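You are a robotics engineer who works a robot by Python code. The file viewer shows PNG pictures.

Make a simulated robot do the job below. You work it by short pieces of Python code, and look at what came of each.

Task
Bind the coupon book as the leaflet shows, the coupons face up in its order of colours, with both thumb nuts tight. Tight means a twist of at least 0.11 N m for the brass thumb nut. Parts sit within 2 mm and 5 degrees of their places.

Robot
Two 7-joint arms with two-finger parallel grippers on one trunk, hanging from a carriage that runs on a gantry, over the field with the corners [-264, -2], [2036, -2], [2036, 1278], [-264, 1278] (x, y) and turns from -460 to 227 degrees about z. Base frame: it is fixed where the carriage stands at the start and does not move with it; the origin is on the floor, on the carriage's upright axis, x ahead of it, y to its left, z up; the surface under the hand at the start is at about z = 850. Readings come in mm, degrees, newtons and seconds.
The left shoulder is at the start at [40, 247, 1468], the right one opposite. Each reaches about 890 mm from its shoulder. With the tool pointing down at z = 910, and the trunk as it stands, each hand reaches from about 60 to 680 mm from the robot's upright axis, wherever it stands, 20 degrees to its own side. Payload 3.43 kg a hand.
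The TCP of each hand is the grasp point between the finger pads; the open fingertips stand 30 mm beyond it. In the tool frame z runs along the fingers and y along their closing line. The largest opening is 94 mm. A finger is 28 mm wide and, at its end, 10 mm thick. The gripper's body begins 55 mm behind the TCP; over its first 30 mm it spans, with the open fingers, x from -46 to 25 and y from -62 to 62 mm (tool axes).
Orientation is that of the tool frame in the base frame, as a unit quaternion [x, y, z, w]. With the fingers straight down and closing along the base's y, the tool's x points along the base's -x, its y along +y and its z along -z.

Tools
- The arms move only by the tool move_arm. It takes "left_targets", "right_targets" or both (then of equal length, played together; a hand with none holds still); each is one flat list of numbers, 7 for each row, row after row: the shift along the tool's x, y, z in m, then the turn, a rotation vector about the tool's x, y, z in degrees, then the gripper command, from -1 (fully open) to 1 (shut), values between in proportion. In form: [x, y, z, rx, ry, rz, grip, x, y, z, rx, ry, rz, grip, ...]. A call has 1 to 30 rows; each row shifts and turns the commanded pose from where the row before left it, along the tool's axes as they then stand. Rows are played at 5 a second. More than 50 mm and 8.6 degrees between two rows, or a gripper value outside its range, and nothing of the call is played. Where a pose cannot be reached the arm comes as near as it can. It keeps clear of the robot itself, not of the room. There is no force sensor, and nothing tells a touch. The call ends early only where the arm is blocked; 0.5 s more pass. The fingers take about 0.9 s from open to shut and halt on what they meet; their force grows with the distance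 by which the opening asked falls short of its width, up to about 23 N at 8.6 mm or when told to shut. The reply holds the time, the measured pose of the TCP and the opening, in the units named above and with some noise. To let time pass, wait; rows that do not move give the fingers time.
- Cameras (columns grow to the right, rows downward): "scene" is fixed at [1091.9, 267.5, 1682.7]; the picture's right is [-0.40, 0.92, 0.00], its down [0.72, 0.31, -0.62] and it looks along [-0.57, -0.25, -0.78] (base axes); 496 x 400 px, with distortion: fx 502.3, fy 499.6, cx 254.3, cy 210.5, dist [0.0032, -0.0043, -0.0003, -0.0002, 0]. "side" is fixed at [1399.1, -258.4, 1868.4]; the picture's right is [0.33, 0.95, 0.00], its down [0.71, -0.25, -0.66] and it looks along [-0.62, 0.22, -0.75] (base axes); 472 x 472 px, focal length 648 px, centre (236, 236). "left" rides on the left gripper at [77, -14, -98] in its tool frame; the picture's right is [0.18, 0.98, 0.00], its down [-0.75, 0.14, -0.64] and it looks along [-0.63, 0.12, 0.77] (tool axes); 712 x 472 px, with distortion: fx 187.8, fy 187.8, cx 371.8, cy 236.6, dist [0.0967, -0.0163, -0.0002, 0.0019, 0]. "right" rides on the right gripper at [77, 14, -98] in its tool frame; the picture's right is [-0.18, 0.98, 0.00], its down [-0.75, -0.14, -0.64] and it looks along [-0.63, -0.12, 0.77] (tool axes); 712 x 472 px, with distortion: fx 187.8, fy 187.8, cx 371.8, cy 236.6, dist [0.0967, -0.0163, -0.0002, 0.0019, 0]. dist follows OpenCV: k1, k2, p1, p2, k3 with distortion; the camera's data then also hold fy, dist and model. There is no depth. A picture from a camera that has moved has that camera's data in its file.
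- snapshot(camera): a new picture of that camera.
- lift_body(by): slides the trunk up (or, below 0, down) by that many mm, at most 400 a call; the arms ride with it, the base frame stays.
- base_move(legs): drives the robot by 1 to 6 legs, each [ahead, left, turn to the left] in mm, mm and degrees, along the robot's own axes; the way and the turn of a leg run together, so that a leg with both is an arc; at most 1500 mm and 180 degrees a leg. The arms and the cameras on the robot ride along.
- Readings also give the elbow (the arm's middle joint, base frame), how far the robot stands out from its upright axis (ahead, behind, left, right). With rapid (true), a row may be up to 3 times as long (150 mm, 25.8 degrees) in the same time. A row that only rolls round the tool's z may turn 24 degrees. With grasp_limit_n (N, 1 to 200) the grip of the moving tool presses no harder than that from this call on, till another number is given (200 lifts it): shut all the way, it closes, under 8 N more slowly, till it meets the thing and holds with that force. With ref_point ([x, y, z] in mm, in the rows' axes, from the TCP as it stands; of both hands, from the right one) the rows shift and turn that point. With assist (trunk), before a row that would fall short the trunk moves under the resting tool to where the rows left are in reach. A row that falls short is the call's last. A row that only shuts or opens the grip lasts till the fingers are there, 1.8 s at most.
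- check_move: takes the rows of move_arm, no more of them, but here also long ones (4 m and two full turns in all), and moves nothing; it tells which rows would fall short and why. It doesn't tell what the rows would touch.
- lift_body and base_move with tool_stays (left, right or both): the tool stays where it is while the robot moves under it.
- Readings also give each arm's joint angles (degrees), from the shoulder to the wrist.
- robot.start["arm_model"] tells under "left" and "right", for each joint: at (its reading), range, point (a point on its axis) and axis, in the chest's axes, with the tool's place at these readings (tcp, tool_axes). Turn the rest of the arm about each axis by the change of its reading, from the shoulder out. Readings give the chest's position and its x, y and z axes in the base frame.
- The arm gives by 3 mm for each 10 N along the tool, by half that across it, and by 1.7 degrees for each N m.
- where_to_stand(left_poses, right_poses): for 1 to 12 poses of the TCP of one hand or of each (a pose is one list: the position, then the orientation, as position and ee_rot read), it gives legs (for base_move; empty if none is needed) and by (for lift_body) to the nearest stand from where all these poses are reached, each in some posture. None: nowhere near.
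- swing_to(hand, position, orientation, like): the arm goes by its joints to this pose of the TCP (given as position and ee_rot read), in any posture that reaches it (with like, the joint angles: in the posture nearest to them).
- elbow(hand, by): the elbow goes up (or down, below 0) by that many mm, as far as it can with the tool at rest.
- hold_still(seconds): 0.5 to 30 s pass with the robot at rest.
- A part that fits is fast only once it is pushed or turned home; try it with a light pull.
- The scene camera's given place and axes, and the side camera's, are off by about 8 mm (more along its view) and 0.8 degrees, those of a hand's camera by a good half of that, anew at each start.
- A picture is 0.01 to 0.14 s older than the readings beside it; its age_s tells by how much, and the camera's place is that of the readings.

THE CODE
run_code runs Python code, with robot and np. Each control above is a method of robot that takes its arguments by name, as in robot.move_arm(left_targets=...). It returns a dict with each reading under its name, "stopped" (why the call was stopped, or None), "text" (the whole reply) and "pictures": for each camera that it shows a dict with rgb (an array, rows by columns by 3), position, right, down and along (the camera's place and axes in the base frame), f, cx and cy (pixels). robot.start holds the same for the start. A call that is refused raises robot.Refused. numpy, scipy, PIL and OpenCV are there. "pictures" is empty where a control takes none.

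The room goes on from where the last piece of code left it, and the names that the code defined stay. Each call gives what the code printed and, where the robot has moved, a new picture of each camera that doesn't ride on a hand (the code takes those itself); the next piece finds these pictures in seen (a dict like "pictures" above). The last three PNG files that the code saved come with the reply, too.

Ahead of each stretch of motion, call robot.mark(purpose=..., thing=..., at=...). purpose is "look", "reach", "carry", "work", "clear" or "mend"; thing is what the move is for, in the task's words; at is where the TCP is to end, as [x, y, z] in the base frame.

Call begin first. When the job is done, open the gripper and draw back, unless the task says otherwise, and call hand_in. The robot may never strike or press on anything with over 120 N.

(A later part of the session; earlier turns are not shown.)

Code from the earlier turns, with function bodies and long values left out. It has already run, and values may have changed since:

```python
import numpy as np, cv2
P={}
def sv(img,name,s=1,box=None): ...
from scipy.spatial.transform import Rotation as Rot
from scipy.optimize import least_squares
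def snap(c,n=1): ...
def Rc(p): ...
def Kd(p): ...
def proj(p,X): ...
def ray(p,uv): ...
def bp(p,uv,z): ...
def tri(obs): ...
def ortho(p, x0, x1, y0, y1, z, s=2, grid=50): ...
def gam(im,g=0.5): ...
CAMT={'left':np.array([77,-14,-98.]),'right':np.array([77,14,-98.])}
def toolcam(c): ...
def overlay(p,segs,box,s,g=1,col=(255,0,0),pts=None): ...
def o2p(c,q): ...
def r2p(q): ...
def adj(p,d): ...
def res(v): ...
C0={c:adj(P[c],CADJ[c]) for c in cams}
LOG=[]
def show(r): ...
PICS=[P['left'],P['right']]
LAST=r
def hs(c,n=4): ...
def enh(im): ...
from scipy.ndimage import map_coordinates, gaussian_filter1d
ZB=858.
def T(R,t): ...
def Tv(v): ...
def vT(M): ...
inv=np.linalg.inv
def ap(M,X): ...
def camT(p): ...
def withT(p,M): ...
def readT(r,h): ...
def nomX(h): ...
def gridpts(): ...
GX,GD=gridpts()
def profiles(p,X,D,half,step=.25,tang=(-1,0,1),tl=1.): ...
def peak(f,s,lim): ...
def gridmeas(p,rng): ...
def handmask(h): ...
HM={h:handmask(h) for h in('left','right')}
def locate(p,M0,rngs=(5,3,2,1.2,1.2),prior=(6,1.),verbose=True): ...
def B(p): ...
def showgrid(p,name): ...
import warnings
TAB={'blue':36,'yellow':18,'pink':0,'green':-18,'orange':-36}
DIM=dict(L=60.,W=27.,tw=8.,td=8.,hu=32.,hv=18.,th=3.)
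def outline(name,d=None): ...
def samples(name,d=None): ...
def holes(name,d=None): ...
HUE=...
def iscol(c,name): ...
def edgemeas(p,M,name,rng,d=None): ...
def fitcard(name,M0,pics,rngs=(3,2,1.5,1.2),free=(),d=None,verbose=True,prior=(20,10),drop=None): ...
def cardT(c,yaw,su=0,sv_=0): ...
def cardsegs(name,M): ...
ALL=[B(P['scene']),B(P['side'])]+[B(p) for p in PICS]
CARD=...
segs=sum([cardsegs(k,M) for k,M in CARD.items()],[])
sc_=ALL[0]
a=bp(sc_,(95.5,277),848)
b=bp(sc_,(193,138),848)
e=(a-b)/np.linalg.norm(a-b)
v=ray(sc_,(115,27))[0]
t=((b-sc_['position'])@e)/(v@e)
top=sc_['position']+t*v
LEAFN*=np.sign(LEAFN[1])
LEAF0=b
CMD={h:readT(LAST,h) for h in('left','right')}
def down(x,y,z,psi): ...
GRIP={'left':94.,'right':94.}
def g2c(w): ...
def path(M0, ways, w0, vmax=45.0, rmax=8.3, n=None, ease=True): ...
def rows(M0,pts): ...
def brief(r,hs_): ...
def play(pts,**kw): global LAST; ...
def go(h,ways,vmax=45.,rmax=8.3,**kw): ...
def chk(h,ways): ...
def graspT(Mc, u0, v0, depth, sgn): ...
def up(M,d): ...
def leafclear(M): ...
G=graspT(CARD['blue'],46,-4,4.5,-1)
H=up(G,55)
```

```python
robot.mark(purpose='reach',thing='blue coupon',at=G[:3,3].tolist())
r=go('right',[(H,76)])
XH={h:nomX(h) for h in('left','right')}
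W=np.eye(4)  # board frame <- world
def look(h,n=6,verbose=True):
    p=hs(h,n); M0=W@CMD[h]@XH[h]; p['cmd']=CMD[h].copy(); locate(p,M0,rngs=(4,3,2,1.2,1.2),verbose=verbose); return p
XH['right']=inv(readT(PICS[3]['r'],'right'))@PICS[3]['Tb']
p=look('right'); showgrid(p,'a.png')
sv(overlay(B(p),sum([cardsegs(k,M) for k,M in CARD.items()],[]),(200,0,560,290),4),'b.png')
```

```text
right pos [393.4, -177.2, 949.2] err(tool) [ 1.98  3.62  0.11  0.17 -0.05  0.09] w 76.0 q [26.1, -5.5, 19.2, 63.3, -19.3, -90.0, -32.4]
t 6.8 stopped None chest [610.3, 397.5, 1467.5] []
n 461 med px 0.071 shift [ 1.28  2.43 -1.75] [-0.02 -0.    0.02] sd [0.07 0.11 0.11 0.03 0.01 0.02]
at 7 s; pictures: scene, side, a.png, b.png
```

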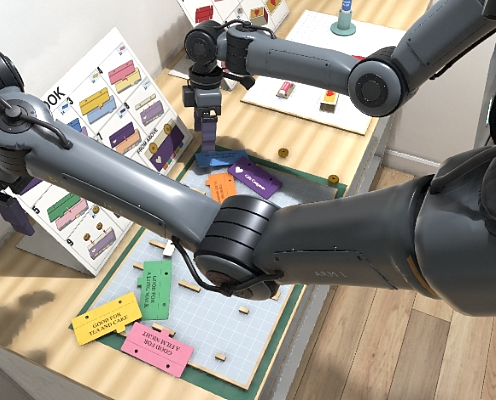

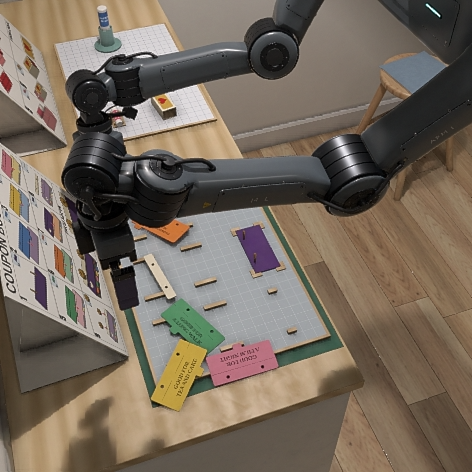

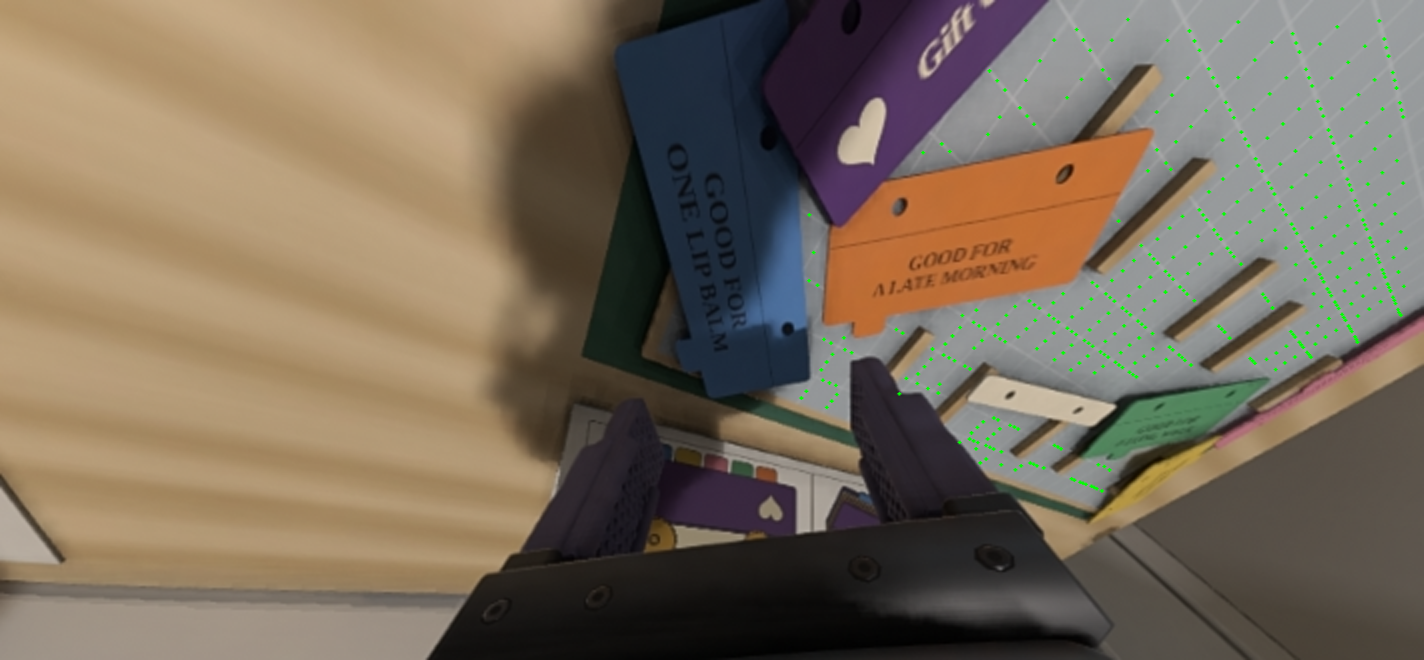

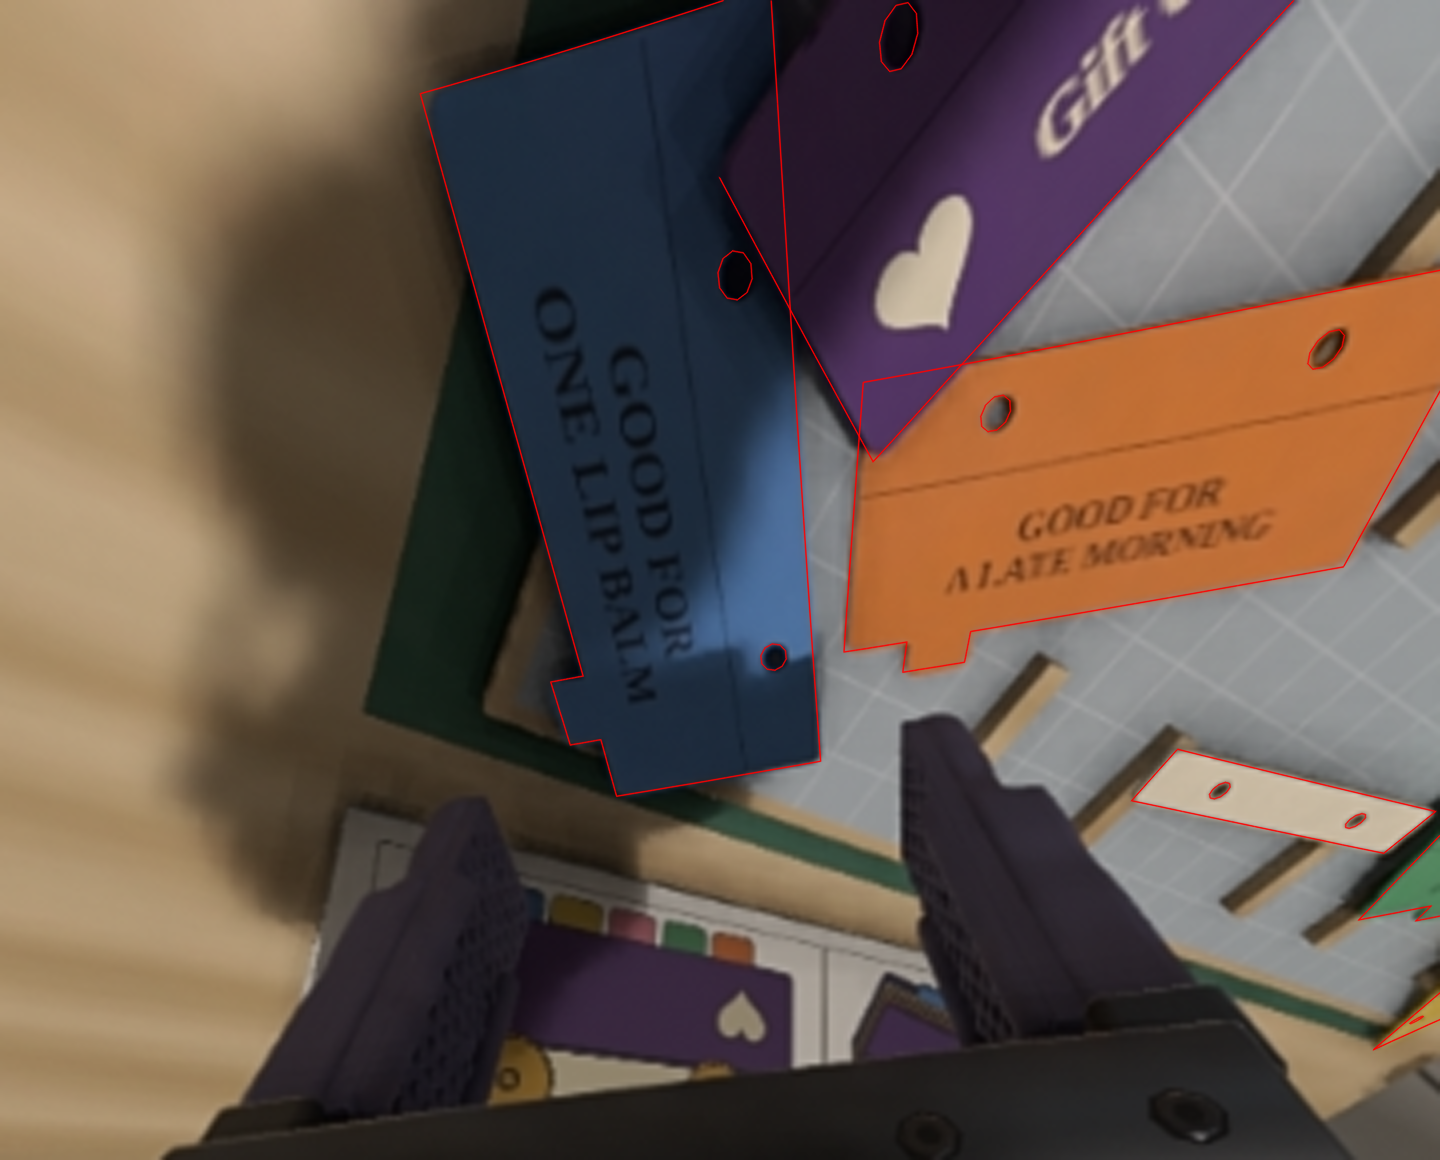

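```python
AM=robot.start['arm_model']
def fk(h,q,r):
    m=AM[h]; M=np.eye(4)
    for qi,q0,pt,ax in zip(q,m['at'],m['point'],m['axis']):
        R=Rot.from_rotvec(np.array(ax)/np.linalg.norm(ax)*np.radians(qi-q0)).as_matrix(); M=M@T(R,np.array(pt)-R@np.array(pt))
    return T(np.array(r['chest axes']).T,r['chest position'])@M@T(np.array(m['tool_axes']).T,m['tcp'])
for p in PICS:
    h=p['hand'];r=p['r']; print(h,'read',r[h+'_position'],'fk',fk(h,r[h+'_joint angles'],r)[:3,3],'fromcam',(camT(p)@inv(nomX(h)))[:3,3],'| X dev',vT(readT(r,h)@inv(readT(r,h))@inv(readT(r,h))@p['Tb']@inv(nomX(h))))
FING=dict(a=13.,dl=.8)
def fingpts(w,F):
    X=[];D=[];N=[];k=[]
    for s in(-1,1):
        y=s*(w/2+F['dl'])
        for x in np.linspace(-9,9,7): X.append([x,y,30]);D.append([1,0,0]);N.append([0,-s,0]);k.append(0)
        for t in(2,3.5,5): X.append([F['a'],y+s*t,30]);D.append([0,1,0]);N.append([1,0,0]);k.append(1)
        for z in np.linspace(14,26,4): X.append([-F['a'],y,z]);D.append([0,0,1]);N.append([0,-s,0]);k.append(2)
    return np.array(X,float),np.array(D,float),np.array(N,float),np.array(k)
def fingmeas(p,Xh,rng):
    q=withT(p,Xh); X,D,N,k=fingpts(p['r'][p['hand']+'_grip_width'],FING)
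    uv,n,s,pr,ok,sc=profiles(q,X,D,rng+4,tang=(-.7,0,.7)); sg=np.sign(((proj(q,X+N*.5)-uv)*n).sum(1)); pr=np.where(sg[:,None,None]>0,pr,pr[:,::-1]); n=n*sg[:,None]
    f=gaussian_filter1d(pr.mean(2),.6/.25,axis=1,order=1,mode='nearest')*4; o,v,i,good=peak(f,s,rng); ok&=good&(v>7)
    return np.where(ok)[0],(uv+n*o[:,None])[ok],n[ok]
def toolmeas(p):
    h=p['hand']; M=readT(p['r'],h); M[:3,3]=(M[:3,3]+(camT(p)@inv(nomX(h)))[:3,3])/2; return M
def calib(fp=None,verbose=True):
    global W
    fp=fp or [p for p in PICS if not p.get('held')]
    for rng in(4,2,1.5):
        ms=[fingmeas(p,XH[p['hand']],rng) for p in fp]
        def un(v): return {'left':Tv(v[:6])@nomX('left'),'right':Tv(v[6:12])@nomX('right')},T(np.eye(3),[600,0,858])@Tv([v[12],v[13],v[14],0,0,v[15]])@T(np.eye(3),[-600,0,-858]),dict(a=v[16],dl=v[17])
        def f(v):
            X,Wm,F=un(v); r=[]
            for p,(i,uv,n) in zip(fp,ms):
                h=p['hand']; r.append(((proj(withT(p,X[h]),fingpts(p['r'][h+'_grip_width'],F)[0][i])-uv)*n).sum(1)/.35)
            for p in PICS:
                if 'Tb' not in p: continue
                h=p['hand']; e=vT(inv(p['Tb']@inv(X[h]))@Wm@toolmeas(p)); sd=np.sqrt(np.diag(p['cov'])); 
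                r.append(e/np.r_[[np.hypot(.8,np.linalg.norm(sd[:3])/1.5)]*3,[np.hypot(.08,np.linalg.norm(sd[3:]))]*3])
            for h in X: e=vT(inv(nomX(h))@X[h]); r.append(e/[4,4,4,.5,.5,.5])
            r.append([(v[16]-13.5)/1.5,(v[17]-.3)/1])
            return np.concatenate(r)
        s=least_squares(f,np.r_[np.zeros(16),13,.8],loss='soft_l1'); X,W,F=un(s.x); XH.update(X); FING.update(F)
    sd=np.sqrt(np.diag(inv(s.jac.T@s.jac)))
    if verbose:
        for i,h in enumerate(('left','right')): print(h,XH[h][:3,3],s.x[6*i:6*i+6],'sd',sd[6*i:6*i+6])
        print('W',s.x[12:16],sd[12:16],FING,sd[16:],'med',np.median(np.abs(s.fun)))
        for p in PICS[-8:]:
            if 'Tb' in p: h=p['hand']; print(h,(W@toolmeas(p))[:3,3]-(p['Tb']@inv(XH[h]))[:3,3],vT(inv(p['Tb']@inv(XH[h]))@W@toolmeas(p))[3:])
    return ms
XH['right']=nomX('right')
ms=calib()
def fingsegs(w,M=np.eye(4)):
    S=[];a=FING['a']
    for s in(-1,1):
        y=s*(w/2+FING['dl']); S+=[([-a,y,30],[a,y,30]),([a,y,30],[a,y+s*9,30]),([-a,y,30],[-a,y,10]),([a,y,30],[a,y,10])]
    return [(ap(M,a),ap(M,b)) for a,b in S]
sv(np.vstack([overlay(withT(q,XH[q['hand']]),fingsegs(q['r'][q['hand']+'_grip_width']),(280,165,480,250),7,.6,pts=ms[i][1]) for i,q in ((0,PICS[0]),(3,PICS[3]),(4,PICS[4]))]),'a.png')
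```

```text
left read [621.4, 159.9, 1140.4] fk [ 622.54  160.54 1140.02] fromcam [ 622.81  158.96 1139.51] | X dev [-0.52 -0.85 -1.12 -0.36  0.16  0.53]
right read [340.8, -194.7, 999.2] fk [ 341.1  -192.82  999.01] fromcam [ 340.42 -194.77 1001.73] | X dev [-0.12 -0.42 -2.86  0.29  0.03  0.23]
left read [788.0, -219.6, 1140.8] fk [ 787.91 -219.43 1140.87] fromcam [ 791.3  -218.09 1141.37] | X dev [-0.32 -0.07 -0.87 -0.39  0.27  0.38]
right read [427.3, 50.0, 998.6] fk [425.77  50.63 999.86] fromcam [ 428.45   52.04 1000.53] | X dev [-0.18 -1.58 -3.91  0.43  0.3   0.15]
right read [393.4, -177.2, 949.2] fk [ 391.14 -177.54  947.57] fromcam [ 392.15 -178.35  948.27] | X dev [-0.83 -3.05 -2.03  0.26  0.33  0.08]
left [ 76.7  -14.11 -97.03] [-0.14 -0.13  1.11 -0.35  0.16  0.47] sd [0.46 0.11 0.76 0.09 0.1  0.08]
right [ 74.8   13.09 -99.67] [-1.68 -1.62 -1.37  0.28  0.28  0.17] sd [0.46 0.11 0.8  0.07 0.07 0.07]
W [-0.88  0.3   1.25 -0.02] [0.54 0.59 0.96 0.08] {'a': np.float64(13.671590493332493), 'dl': np.float64(0.7953284301289787)} [0.1  0.28] med 0.23542086998033296
left [-0.48  0.55 -1.42] [ 0.01  0.   -0.04]
right [ 0.41 -0.83  1.03] [-0.01  0.25 -0.04]
left [ 0.63  1.16 -0.45] [ 0.04 -0.11  0.1 ]
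right [-0.26 -0.12 -0.32] [-0.15 -0.02  0.04]
right [0.2  0.04 0.53] [ 0.03 -0.06  0.11]
at 7 s; pictures: a.png
```

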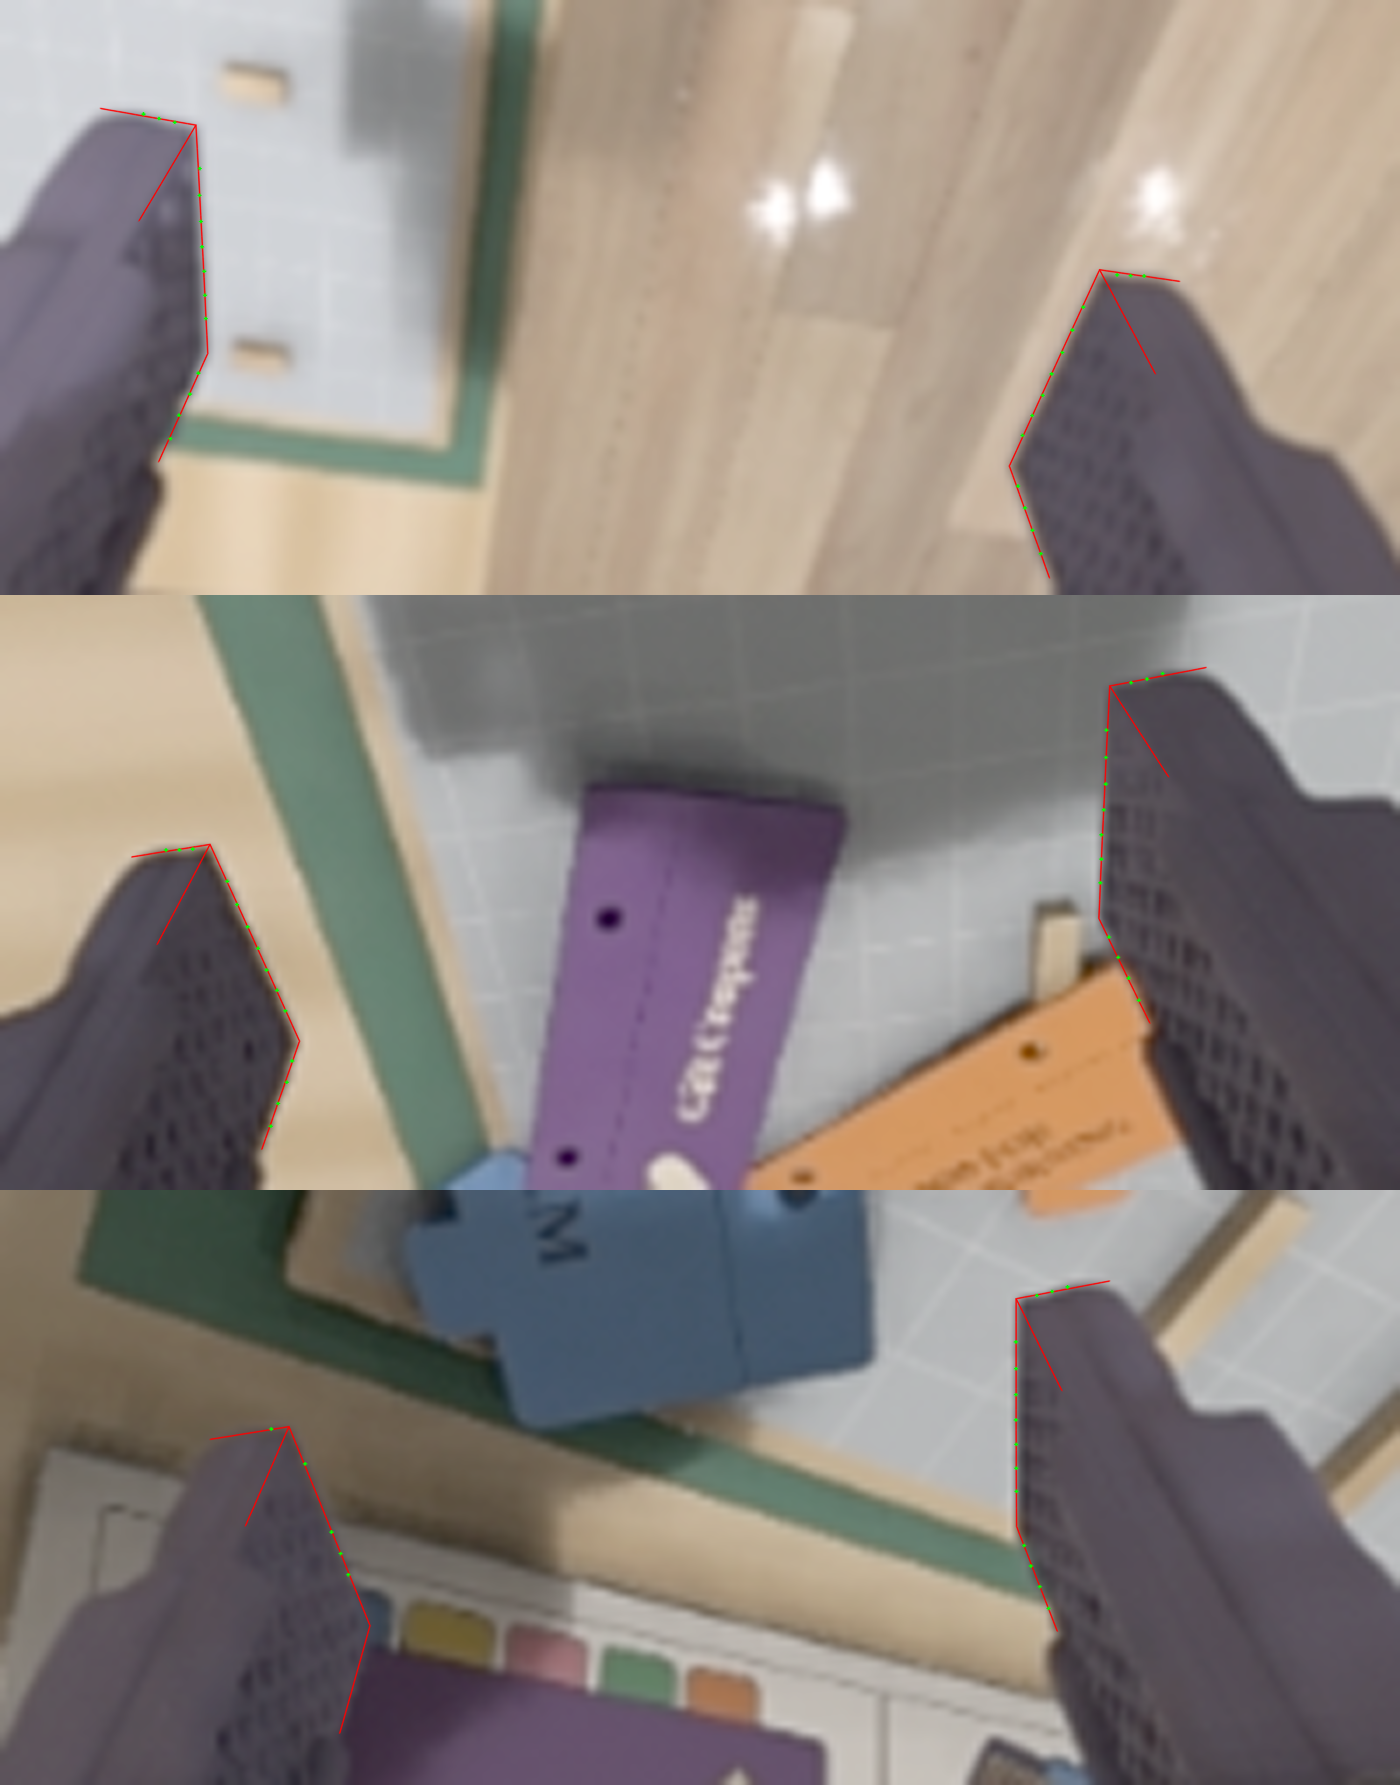

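```python
import inspect
ALL=[B(P['scene']),B(P['side'])]+[B(p) for p in PICS]
def iscol(c,name):
    hsv=cv2.cvtColor(np.clip(c,0,255).astype(np.float32).reshape(-1,1,3)/255,cv2.COLOR_RGB2HSV).reshape(-1,3); lo,hi=HUE[name]
    if name=='strip': return (hsv[:,1]<.33)&(hsv[:,1]>.04)&(hsv[:,2]>.25)&(hsv[:,0]>lo)&(hsv[:,0]<hi)|(hsv[:,2]>.97)&(hsv[:,1]<.2)
    smin={'yellow':.45,'orange':.5,'purple':.3,'back':.3}.get(name,.27)
    if name in('purple','back'): hi=320
    return (hsv[:,0]>lo)&(hsv[:,0]<hi)&(hsv[:,1]>smin)&(hsv[:,2]>.09)
TH={'strip':3.,'back':3.,'purple':2.}
def edgemeas(p,M,name,rng,d=None):
    X,D,N=samples(name,d); Xw=ap(M,X);Dw=D@M[:3,:3].T;Nw=N@M[:3,:3].T
    uv,n,s,pr,ok,sc=profiles(p,Xw,Dw,rng+4,tang=(-.7,0,.7))
    sg=np.sign(((proj(p,Xw+Nw*.5)-uv)*n).sum(1)); pr=np.where(sg[:,None,None]>0,pr,pr[:,::-1]); n=n*sg[:,None]
    g=gaussian_filter1d(pr,.6/.25,axis=1,order=1,mode='nearest')*4; f=np.linalg.norm(g,axis=2)
    a=np.arange(len(X)); ins=iscol(pr.reshape(-1,3),name).reshape(pr.shape[:2]); ins=np.roll(ins,8,1)
    o,v,i,good=peak(f*np.where(ins,1,.3)*np.exp(-.5*(s/(2.5*rng))**2),s,rng)
    A=pr[a,np.clip(i-8,0,len(s)-1)]
    ok&=good&(v>3.5)&iscol(A,name)
    if 'mask' in p: ok&=p['mask'][np.clip(uv[:,1],0,471).astype(int),np.clip(uv[:,0],0,711).astype(int)]
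    th=TH.get(name,1.4)
    sidepx=((proj(p,Xw-M[:3,2]*th)-uv)*n).sum(1)
    w=1/np.sqrt(.2**2+(np.clip(sidepx,0,None)*.5)**2); dz=np.where(sidepx>0,-th*.3,0)
    return np.where(ok)[0],(uv+n*o[:,None])[ok],n[ok],w[ok],dz[ok]
for k in('blue','orange','green','yellow','purple','back'): fitcard(k,CARD[k],ALL,rngs=(1.5,1.2),free=('L','W','tw','td') if k in TAB else('L','W'))
for k in CARD: CARD[k]=fitcard(k,CARD[k],ALL,rngs=(1.5,1.2))
def cur(h):
    p=[q for q in PICS if q['hand']==h][-1]; return p['Tb']@inv(XH[h])
print('cur',cur('right')[:3,3],'cmd',CMD['right'][:3,3])
RAILS=[(x,y0,y0+44) for x in(400,496,556,652,712,808) for y0 in(-73,-173)]
def ground(X):
    X=np.atleast_2d(X); z=np.full(len(X),850.)
    z[(X[:,0]>345)&(X[:,0]<867)&(X[:,1]>-217)&(X[:,1]<143)]=852
    z[(X[:,0]>366)&(X[:,0]<845.5)&(X[:,1]>-204)&(X[:,1]<128)]=858
    for x,a,b in RAILS: z[(abs(X[:,0]-x)<4.5)&(X[:,1]>a-.5)&(X[:,1]<b+.5)]=866
    return z
def tipclear(G,w0,w1,skip=()):
    out=[]
    for s in(-1,1):
        X=ap(G,[[x,s*y,30] for x in np.linspace(-14,14,15) for y in np.linspace(w1/2,w0/2+10,12)]); c=X[:,2]-ground(X); who='ground'; m=c.min()
        for k,M in CARD.items():
            if k in skip: continue
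            q=ap(inv(M),X); ins=(abs(q[:,0])<61)&(abs(q[:,1])<(10 if k=='strip' else 28))
            if k in TAB: ins|=(abs(q[:,0]-TAB[k])<9)&(q[:,1]<0)&(q[:,1]>-36)
            if ins.any() and q[ins,2].min()<m: m=q[ins,2].min();who=k
        out.append((round(m,1),who))
    return out
for u0 in(40,44,48,52):
    print(u0,tipclear(graspT(CARD['blue'],u0,-4,4,-1),70,62,('blue',)),round(leafclear(graspT(CARD['blue'],u0,-4,4,-1)),1))
print(60,tipclear(graspT(CARD['blue'],60,0,4,-1),64,54,('blue',)))
sv(overlay(B(PICS[4]),[(np.array([x+dx,a,866.]),np.array([x+dx,b,866.])) for x,a,b in RAILS for dx in(-4,4)],(400,0,712,270),5,.8),'a.png')
```

```text
blue c [ 386.04 -142.35  864.83] yaw -51.96 slope u,v [ 8.19 10.37] n [105, 108, 0, 109, 35, 36, 111] med 0.57 sd [0.03 0.03 0.08 0.14 0.1  0.04] {'L': np.float64(59.94), 'W': np.float64(27.0), 'tw': np.float64(7.67), 'td': np.float64(8.66)}
orange c [477.04 -95.67 865.  ] yaw 34.53 slope u,v [5.87 0.11] n [125, 127, 5, 44, 0, 57, 119] med 0.43 sd [0.05 0.03 0.06 0.13 0.07 0.06] {'L': np.float64(60.16), 'W': np.float64(26.79), 'tw': np.float64(8.39), 'td': np.float64(9.07)}
green c [ 744.45 -106.32  864.51] yaw 25.99 slope u,v [-4.88 -0.12] n [113, 109, 117, 0, 63, 126, 120] med 0.63 sd [0.04 0.04 0.04 0.11 0.05 0.07] {'L': np.float64(60.07), 'W': np.float64(26.84), 'tw': np.float64(7.73), 'td': np.float64(8.86)}
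yellow c [ 830.71 -157.03  863.89] yaw 137.62 slope u,v [8.42 7.35] n [130, 130, 131, 0, 130, 131, 86] med 0.54 sd [0.05 0.03 0.05 0.12 0.05 0.04] {'L': np.float64(59.8), 'W': np.float64(26.83), 'tw': np.float64(7.76), 'td': np.float64(9.01)}
purple c [414.01 -50.08 866.85] yaw 71.64 slope u,v [-2.99  9.1 ] n [125, 131, 0, 80, 0, 127, 50] med 0.84 sd [0.07 0.05 0.07 0.18 0.09 0.07] {'L': np.float64(60.16), 'W': np.float64(27.26)}
back c [605.46  74.77 861.4 ] yaw 179.99 slope u,v [-0.04 -0.49] n [124, 131, 126, 38, 0, 122, 0] med 0.56 sd [0.08 0.03 0.08 0.18 0.09 0.04] {'L': np.float64(60.15), 'W': np.float64(27.09)}
back c [605.44  74.82 861.59] yaw 179.98 slope u,v [-0.03 -0.15] n [124, 132, 126, 33, 0, 109, 0] med 0.53 sd [0.06 0.03 0.05 0.14 0.07 0.04] {}
blue c [ 386.05 -142.37  864.8 ] yaw -51.97 slope u,v [ 8.27 10.23] n [106, 108, 0, 108, 35, 36, 111] med 0.59 sd [0.03 0.03 0.07 0.13 0.09 0.04] {}
yellow c [ 830.82 -157.07  863.73] yaw 137.57 slope u,v [8.42 7.54] n [130, 131, 131, 0, 129, 131, 85] med 0.61 sd [0.04 0.03 0.04 0.11 0.05 0.04] {}
pink c [843.12 -45.26 859.99] yaw -91.0 slope u,v [  0.49 -13.42] n [130, 131, 40, 0, 44, 22, 73] med 0.9 sd [0.05 0.05 0.08 0.19 0.09 0.08] {}
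green c [ 744.45 -106.35  864.52] yaw 25.93 slope u,v [-4.86 -0.11] n [114, 110, 116, 0, 64, 126, 119] med 0.8 sd [0.04 0.05 0.05 0.12 0.05 0.07] {}
orange c [477.08 -95.75 864.94] yaw 34.66 slope u,v [6.   0.67] n [125, 128, 5, 44, 0, 58, 120] med 0.59 sd [0.05 0.03 0.05 0.12 0.06 0.06] {}
purple c [413.89 -50.19 867.23] yaw 71.53 slope u,v [-3.06  8.65] n [123, 128, 0, 79, 0, 130, 50] med 0.9 sd [0.06 0.06 0.06 0.17 0.07 0.07] {}
strip c [ 612.34 -133.41  868.81] yaw 8.87 slope u,v [0.04 1.46] n [100, 102, 102, 0, 77, 9, 102] med 0.42 sd [0.1  0.02 0.07 0.52 0.09 0.04] {}
cur [ 391.63 -177.43  949.46] cmd [ 391.84 -181.01  948.93]
40 [(np.float64(-1.8), 'ground'), (np.float64(11.4), 'ground')] 23.1
44 [(np.float64(-1.5), 'ground'), (np.float64(12.0), 'ground')] 20.6
48 [(np.float64(-0.9), 'ground'), (np.float64(12.6), 'ground')] 18.2
52 [(np.float64(-0.3), 'ground'), (np.float64(13.2), 'ground')] 15.7
60 [(np.float64(2.3), 'ground'), (np.float64(14.3), 'ground')]
at 7 s; pictures: a.png
```

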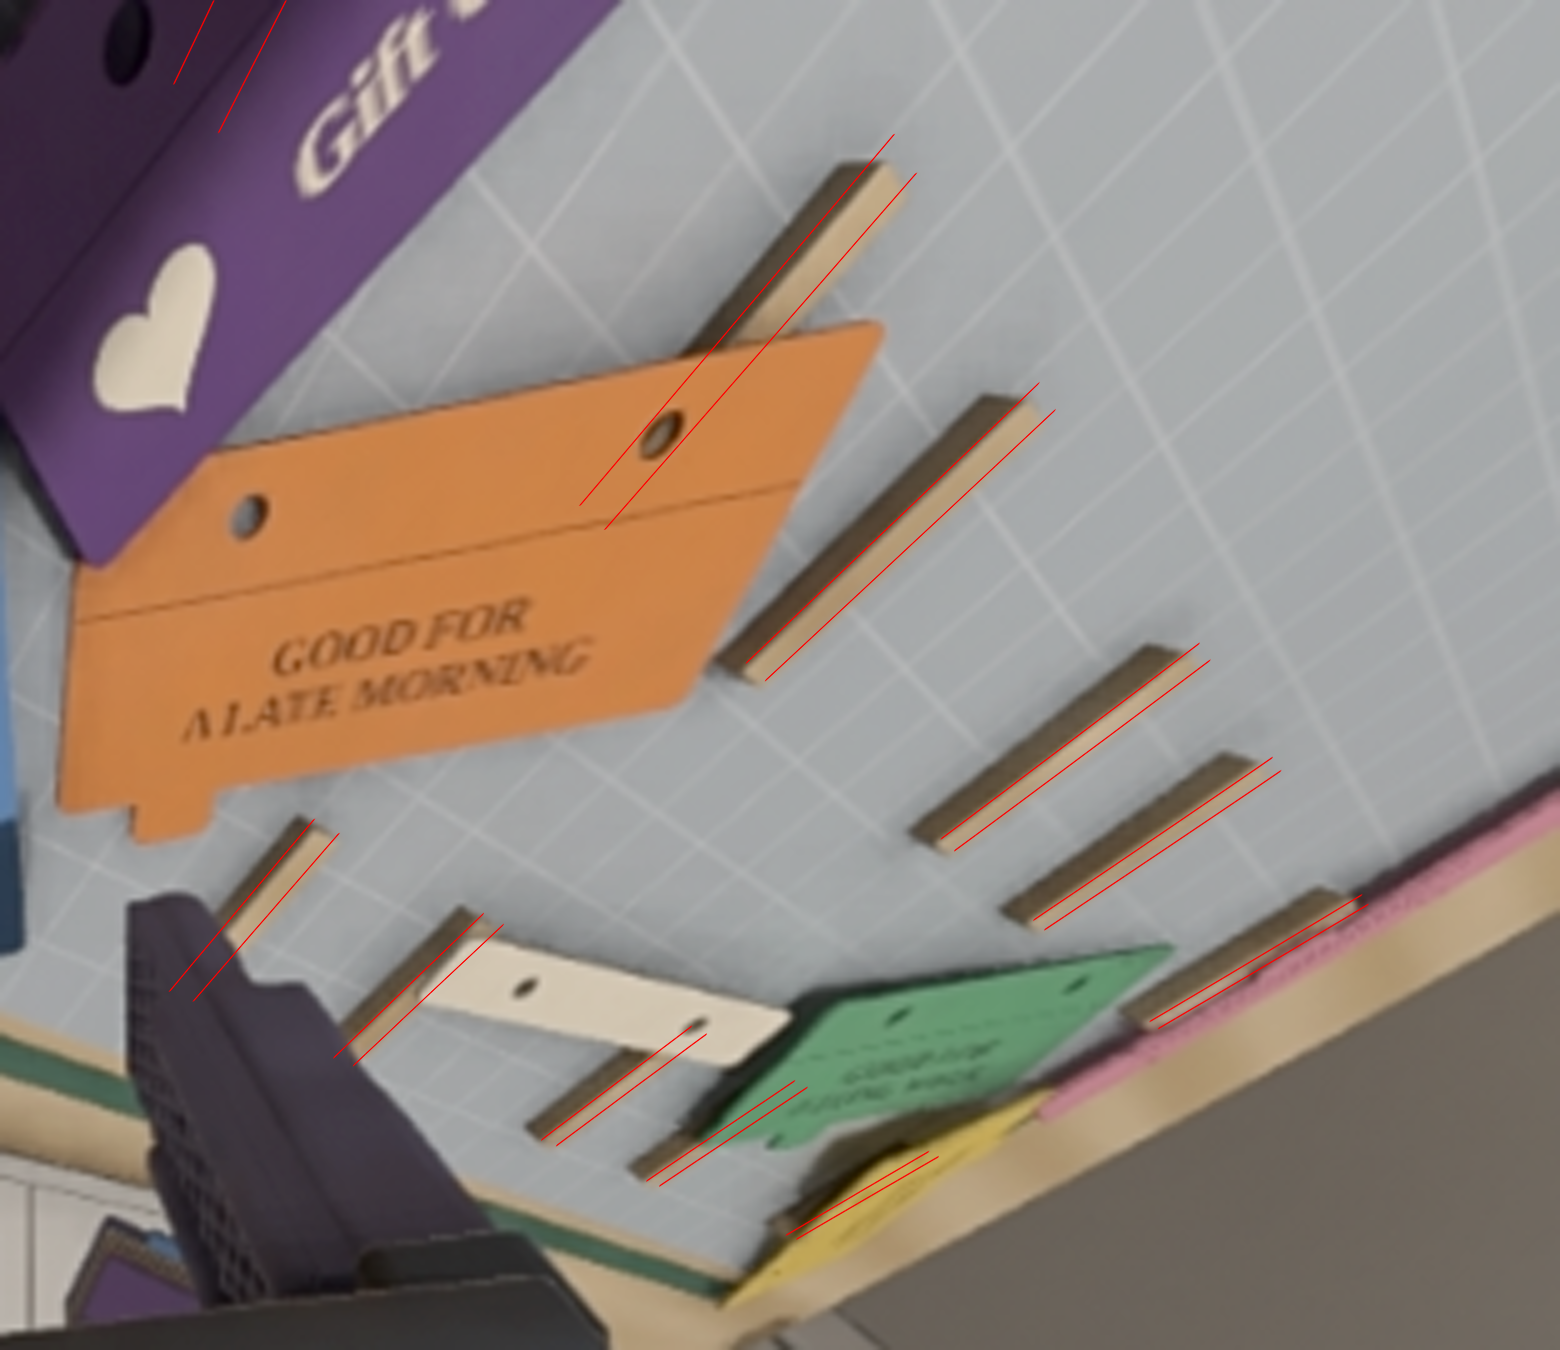

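```python
DIM['td']=9.
RAILS=[(x,y0,y0+42) for x in(400,496,556,652,712,808) for y0 in(-73,-173)]
OFF={h:(np.zeros(3),np.eye(3)) for h in('left','right')}
def anchor(h,M=None):
    M=cur(h) if M is None else M; OFF[h]=(M[:3,3]-CMD[h][:3,3],M[:3,:3]@CMD[h][:3,:3].T); print('off',OFF[h][0],np.degrees(Rot.from_matrix(OFF[h][1]).as_rotvec()))
def C(h,G): return T(OFF[h][1].T@G[:3,:3],G[:3,3]-OFF[h][0])
def look(h,n=6,verbose=True,held=None):
    p=hs(h,n); M0=T(OFF[h][1]@CMD[h][:3,:3],CMD[h][:3,3]+OFF[h][0])@XH[h]; p['cmd']=CMD[h].copy(); p['held']=held
    locate(p,M0,rngs=(4,3,2,1.2,1.2),verbose=verbose); anchor(h); return p
anchor('right')
def tilt(G,rx,ry): return G@T(np.eye(3),[0,0,30])@Tv([0,0,0,rx,ry,0])@T(np.eye(3),[0,0,-30])
G0=graspT(CARD['blue'],46,-4.5,3.6,-1)
for rx,ry in((0,0),(-1,2),(1,2),(1,-2),(-1,-2)):
    G=tilt(G0,rx,ry); print(rx,ry,tipclear(G,69,63,('blue',)),'card in tool',ap(inv(G)@CARD['blue'],[[37,-36,0],[37,27,0]])[:,2],'lean',np.degrees(np.arccos(-G[2,2])).round(1))
```

```text
off [-0.21  3.59  0.53] [-0.09  0.12 -0.02]
0 0 [(np.float64(-0.8), 'ground'), (np.float64(12.7), 'ground')] card in tool [26.4 26.4] lean 13.2
-1 2 [(np.float64(-1.1), 'ground'), (np.float64(13.7), 'ground')] card in tool [26.17 27.27] lean 12.9
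1 2 [(np.float64(0.4), 'ground'), (np.float64(12.6), 'ground')] card in tool [27.27 26.17] lean 11.2
1 -2 [(np.float64(-0.5), 'ground'), (np.float64(11.7), 'ground')] card in tool [26.64 25.54] lean 13.9
-1 -2 [(np.float64(-2.0), 'ground'), (np.float64(12.7), 'ground')] card in tool [25.54 26.64] lean 15.3
at 7 s; pictures: none, as the robot has not moved
```

```python
G=tilt(graspT(CARD['blue'],46,-4.5,3.7,-1),.5,2)
robot.mark(purpose='reach',thing='blue coupon',at=G[:3,3].tolist())
r=go('right',[(C('right',up(G,9)),70)],vmax=25)
p=look('right'); print('vs target',vT(inv(up(G,9))@cur('right')))
sv(overlay(B(p),cardsegs('blue',CARD['blue'])+fingsegs(LAST['right_grip_width'],cur('right')),(220,0,520,280),5,.7),'b.png')
```

```text
right pos [401.7, -185.4, 903.0] err(tool) [ 1.59 -1.94  1.2   0.17 -0.23  0.24] w 69.9 q [29.5, -2.5, 13.8, 49.9, -16.2, -80.8, -31.6]
t 7.7 stopped None chest [610.2, 397.5, 1467.5] []
n 254 med px 0.073 shift [-3.16 -3.01 -1.33] [-0.27 -0.05  0.15] sd [0.08 0.14 0.11 0.03 0.02 0.03]
off [-3.3   0.1  -0.42] [-0.26 -0.07 -0.21]
vs target [-0.7  -4.69  0.24 -0.01 -0.28  0.14]
at 8 s; pictures: scene, side, b.png
```

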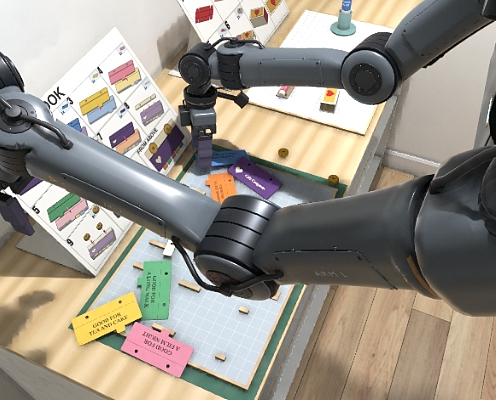

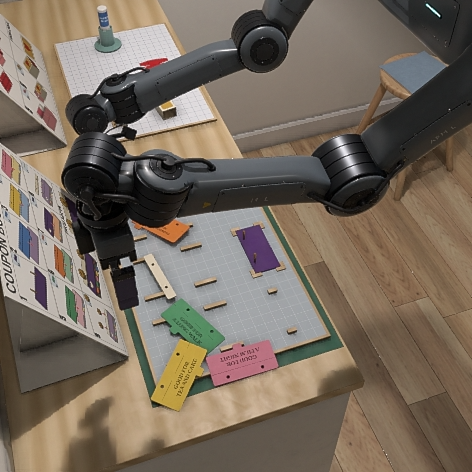

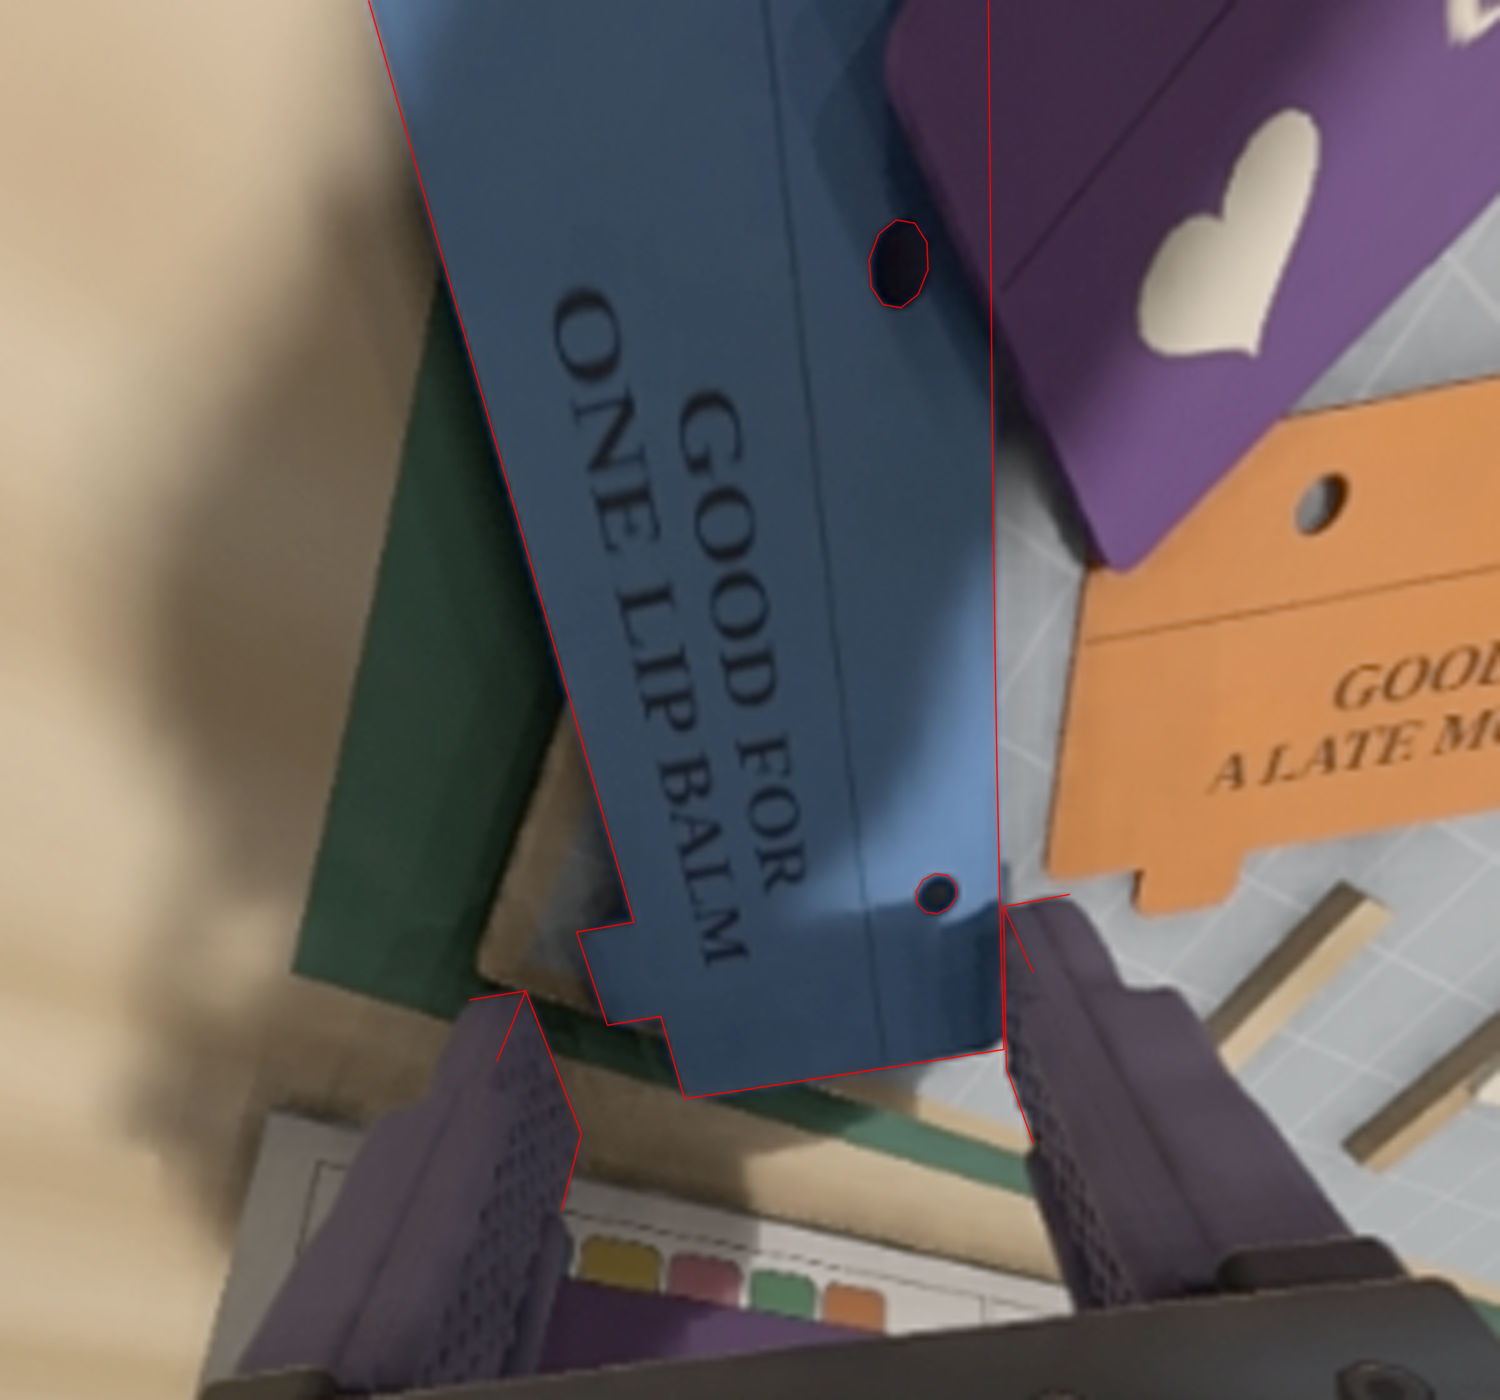

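```python
p=look('right'); print('vs target',vT(inv(up(G,9))@cur('right')), p['age_s'],PICS[-2]['age_s'])
r=robot.hold_still(seconds=0.5); LAST={k:v for k,v in r.items() if k!='pictures'}; brief(r,['right'])
p=look('right'); print('vs target',vT(inv(up(G,9))@cur('right')))
```

```text
n 252 med px 0.076 shift [-0.01  0.02  0.01] [-0. -0.  0.] sd [0.08 0.14 0.12 0.03 0.02 0.02]
off [-3.32  0.12 -0.41] [-0.27 -0.07 -0.22]
vs target [-0.68 -4.7   0.23 -0.01 -0.28  0.15] 0.025 0.025
right pos [401.7, -185.2, 903.1] err(tool) [ 1.74 -1.8   1.11  0.02 -0.02  0.26] w 69.9 q [29.6, -2.5, 13.8, 49.8, -16.2, -80.9, -31.6]
t 8.2 stopped None chest [610.3, 397.5, 1467.5] []
n 251 med px 0.077 shift [ 0.02 -0.02  0.14] [0.12 0.07 0.04] sd [0.08 0.13 0.12 0.03 0.02 0.03]
off [-3.24  0.36 -0.41] [-0.12 -0.08 -0.18]
vs target [-0.54 -4.49  0.25 -0.11 -0.18  0.14]
at 8 s; pictures: scene, side
```

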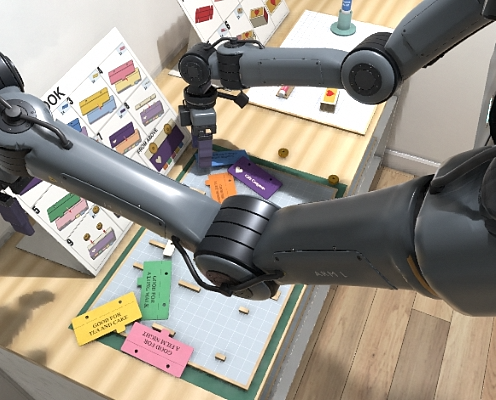

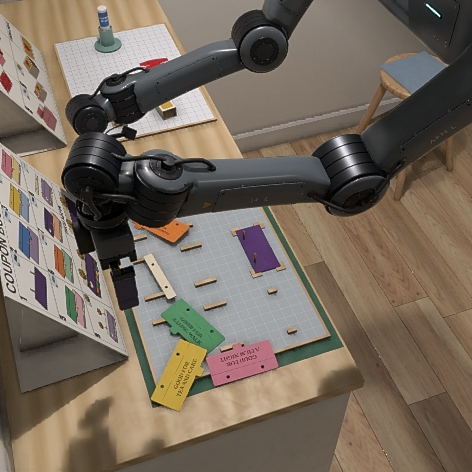

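```python
r=go('right',[(C('right',up(G,6)),70)],vmax=3)
p=look('right'); print('vs target',vT(inv(up(G,6))@cur('right')))
```

```text
right pos [406.6, -181.0, 902.5] err(tool) [ 1.51 -0.02  0.02 -0.09 -0.2   0.4 ] w 69.9 q [28.7, -3.0, 13.4, 51.1, -16.2, -81.1, -31.3]
t 8.8 stopped None chest [610.3, 397.5, 1467.5] []
n 248 med px 0.071 shift [1.2  0.78 0.71] [-0.13  0.02  0.19] sd [0.08 0.12 0.11 0.03 0.02 0.02]
off [-1.9   0.96  0.51] [-0.15 -0.26 -0.32]
vs target [-0.46  1.55 -0.62 -0.11 -0.16  0.13]
at 9 s; pictures: scene, side
```

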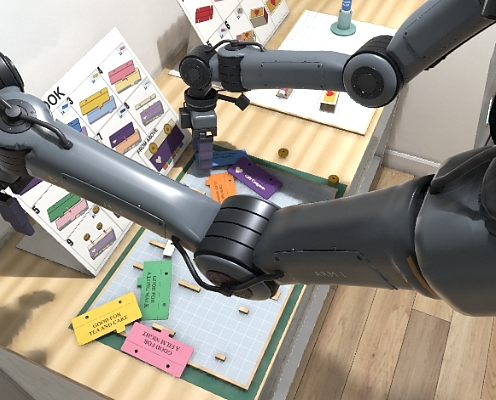

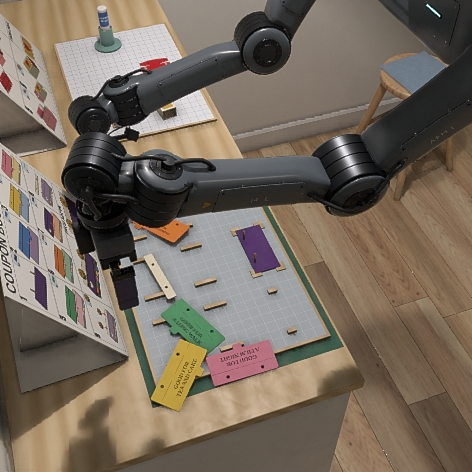

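```python
r=go('right',[(C('right',G),70)],vmax=3)
p=look('right'); print('vs target',vT(inv(G)@cur('right')),tipclear(cur('right'),70,63,('blue',)))
Mb=fitcard('blue',CARD['blue'],[B(p)],rngs=(2,1.2))
print('card in tool',ap(inv(cur('right'))@CARD['blue'],[[37,-36,0],[37,27,0]]))
sv(overlay(B(p),fingsegs(LAST['right_grip_width'],cur('right')),(280,140,480,260),7,.6),'b.png')
```

```text
right pos [406.9, -182.5, 896.0] err(tool) [ 0.42 -0.28 -0.21  0.06  0.05 -0.06] w 69.9 q [29.2, -2.5, 12.5, 49.2, -15.9, -80.1, -31.4]
t 9.8 stopped None chest [610.2, 397.5, 1467.5] []
n 220 med px 0.079 shift [ 0.26 -0.39  1.73] [ 0.31  0.09 -0.32] sd [0.09 0.14 0.12 0.04 0.02 0.03]
off [-1.68  1.14  1.81] [-0.    0.    0.02]
vs target [-0.14  0.5  -1.23  0.07  0.34 -0.3 ] [(np.float64(1.3), 'ground'), (np.float64(14.1), 'ground')]
blue c [ 386.22 -142.47  865.08] yaw -51.97 slope u,v [ 7.9 10.1] n [95] med 0.42 sd [0.16 0.04 0.12 0.39 0.21 0.05] {}
card in tool [[  9.26 -31.94  28.21]
 [  8.94  31.05  27.58]]
at 10 s; pictures: scene, side, b.png
```

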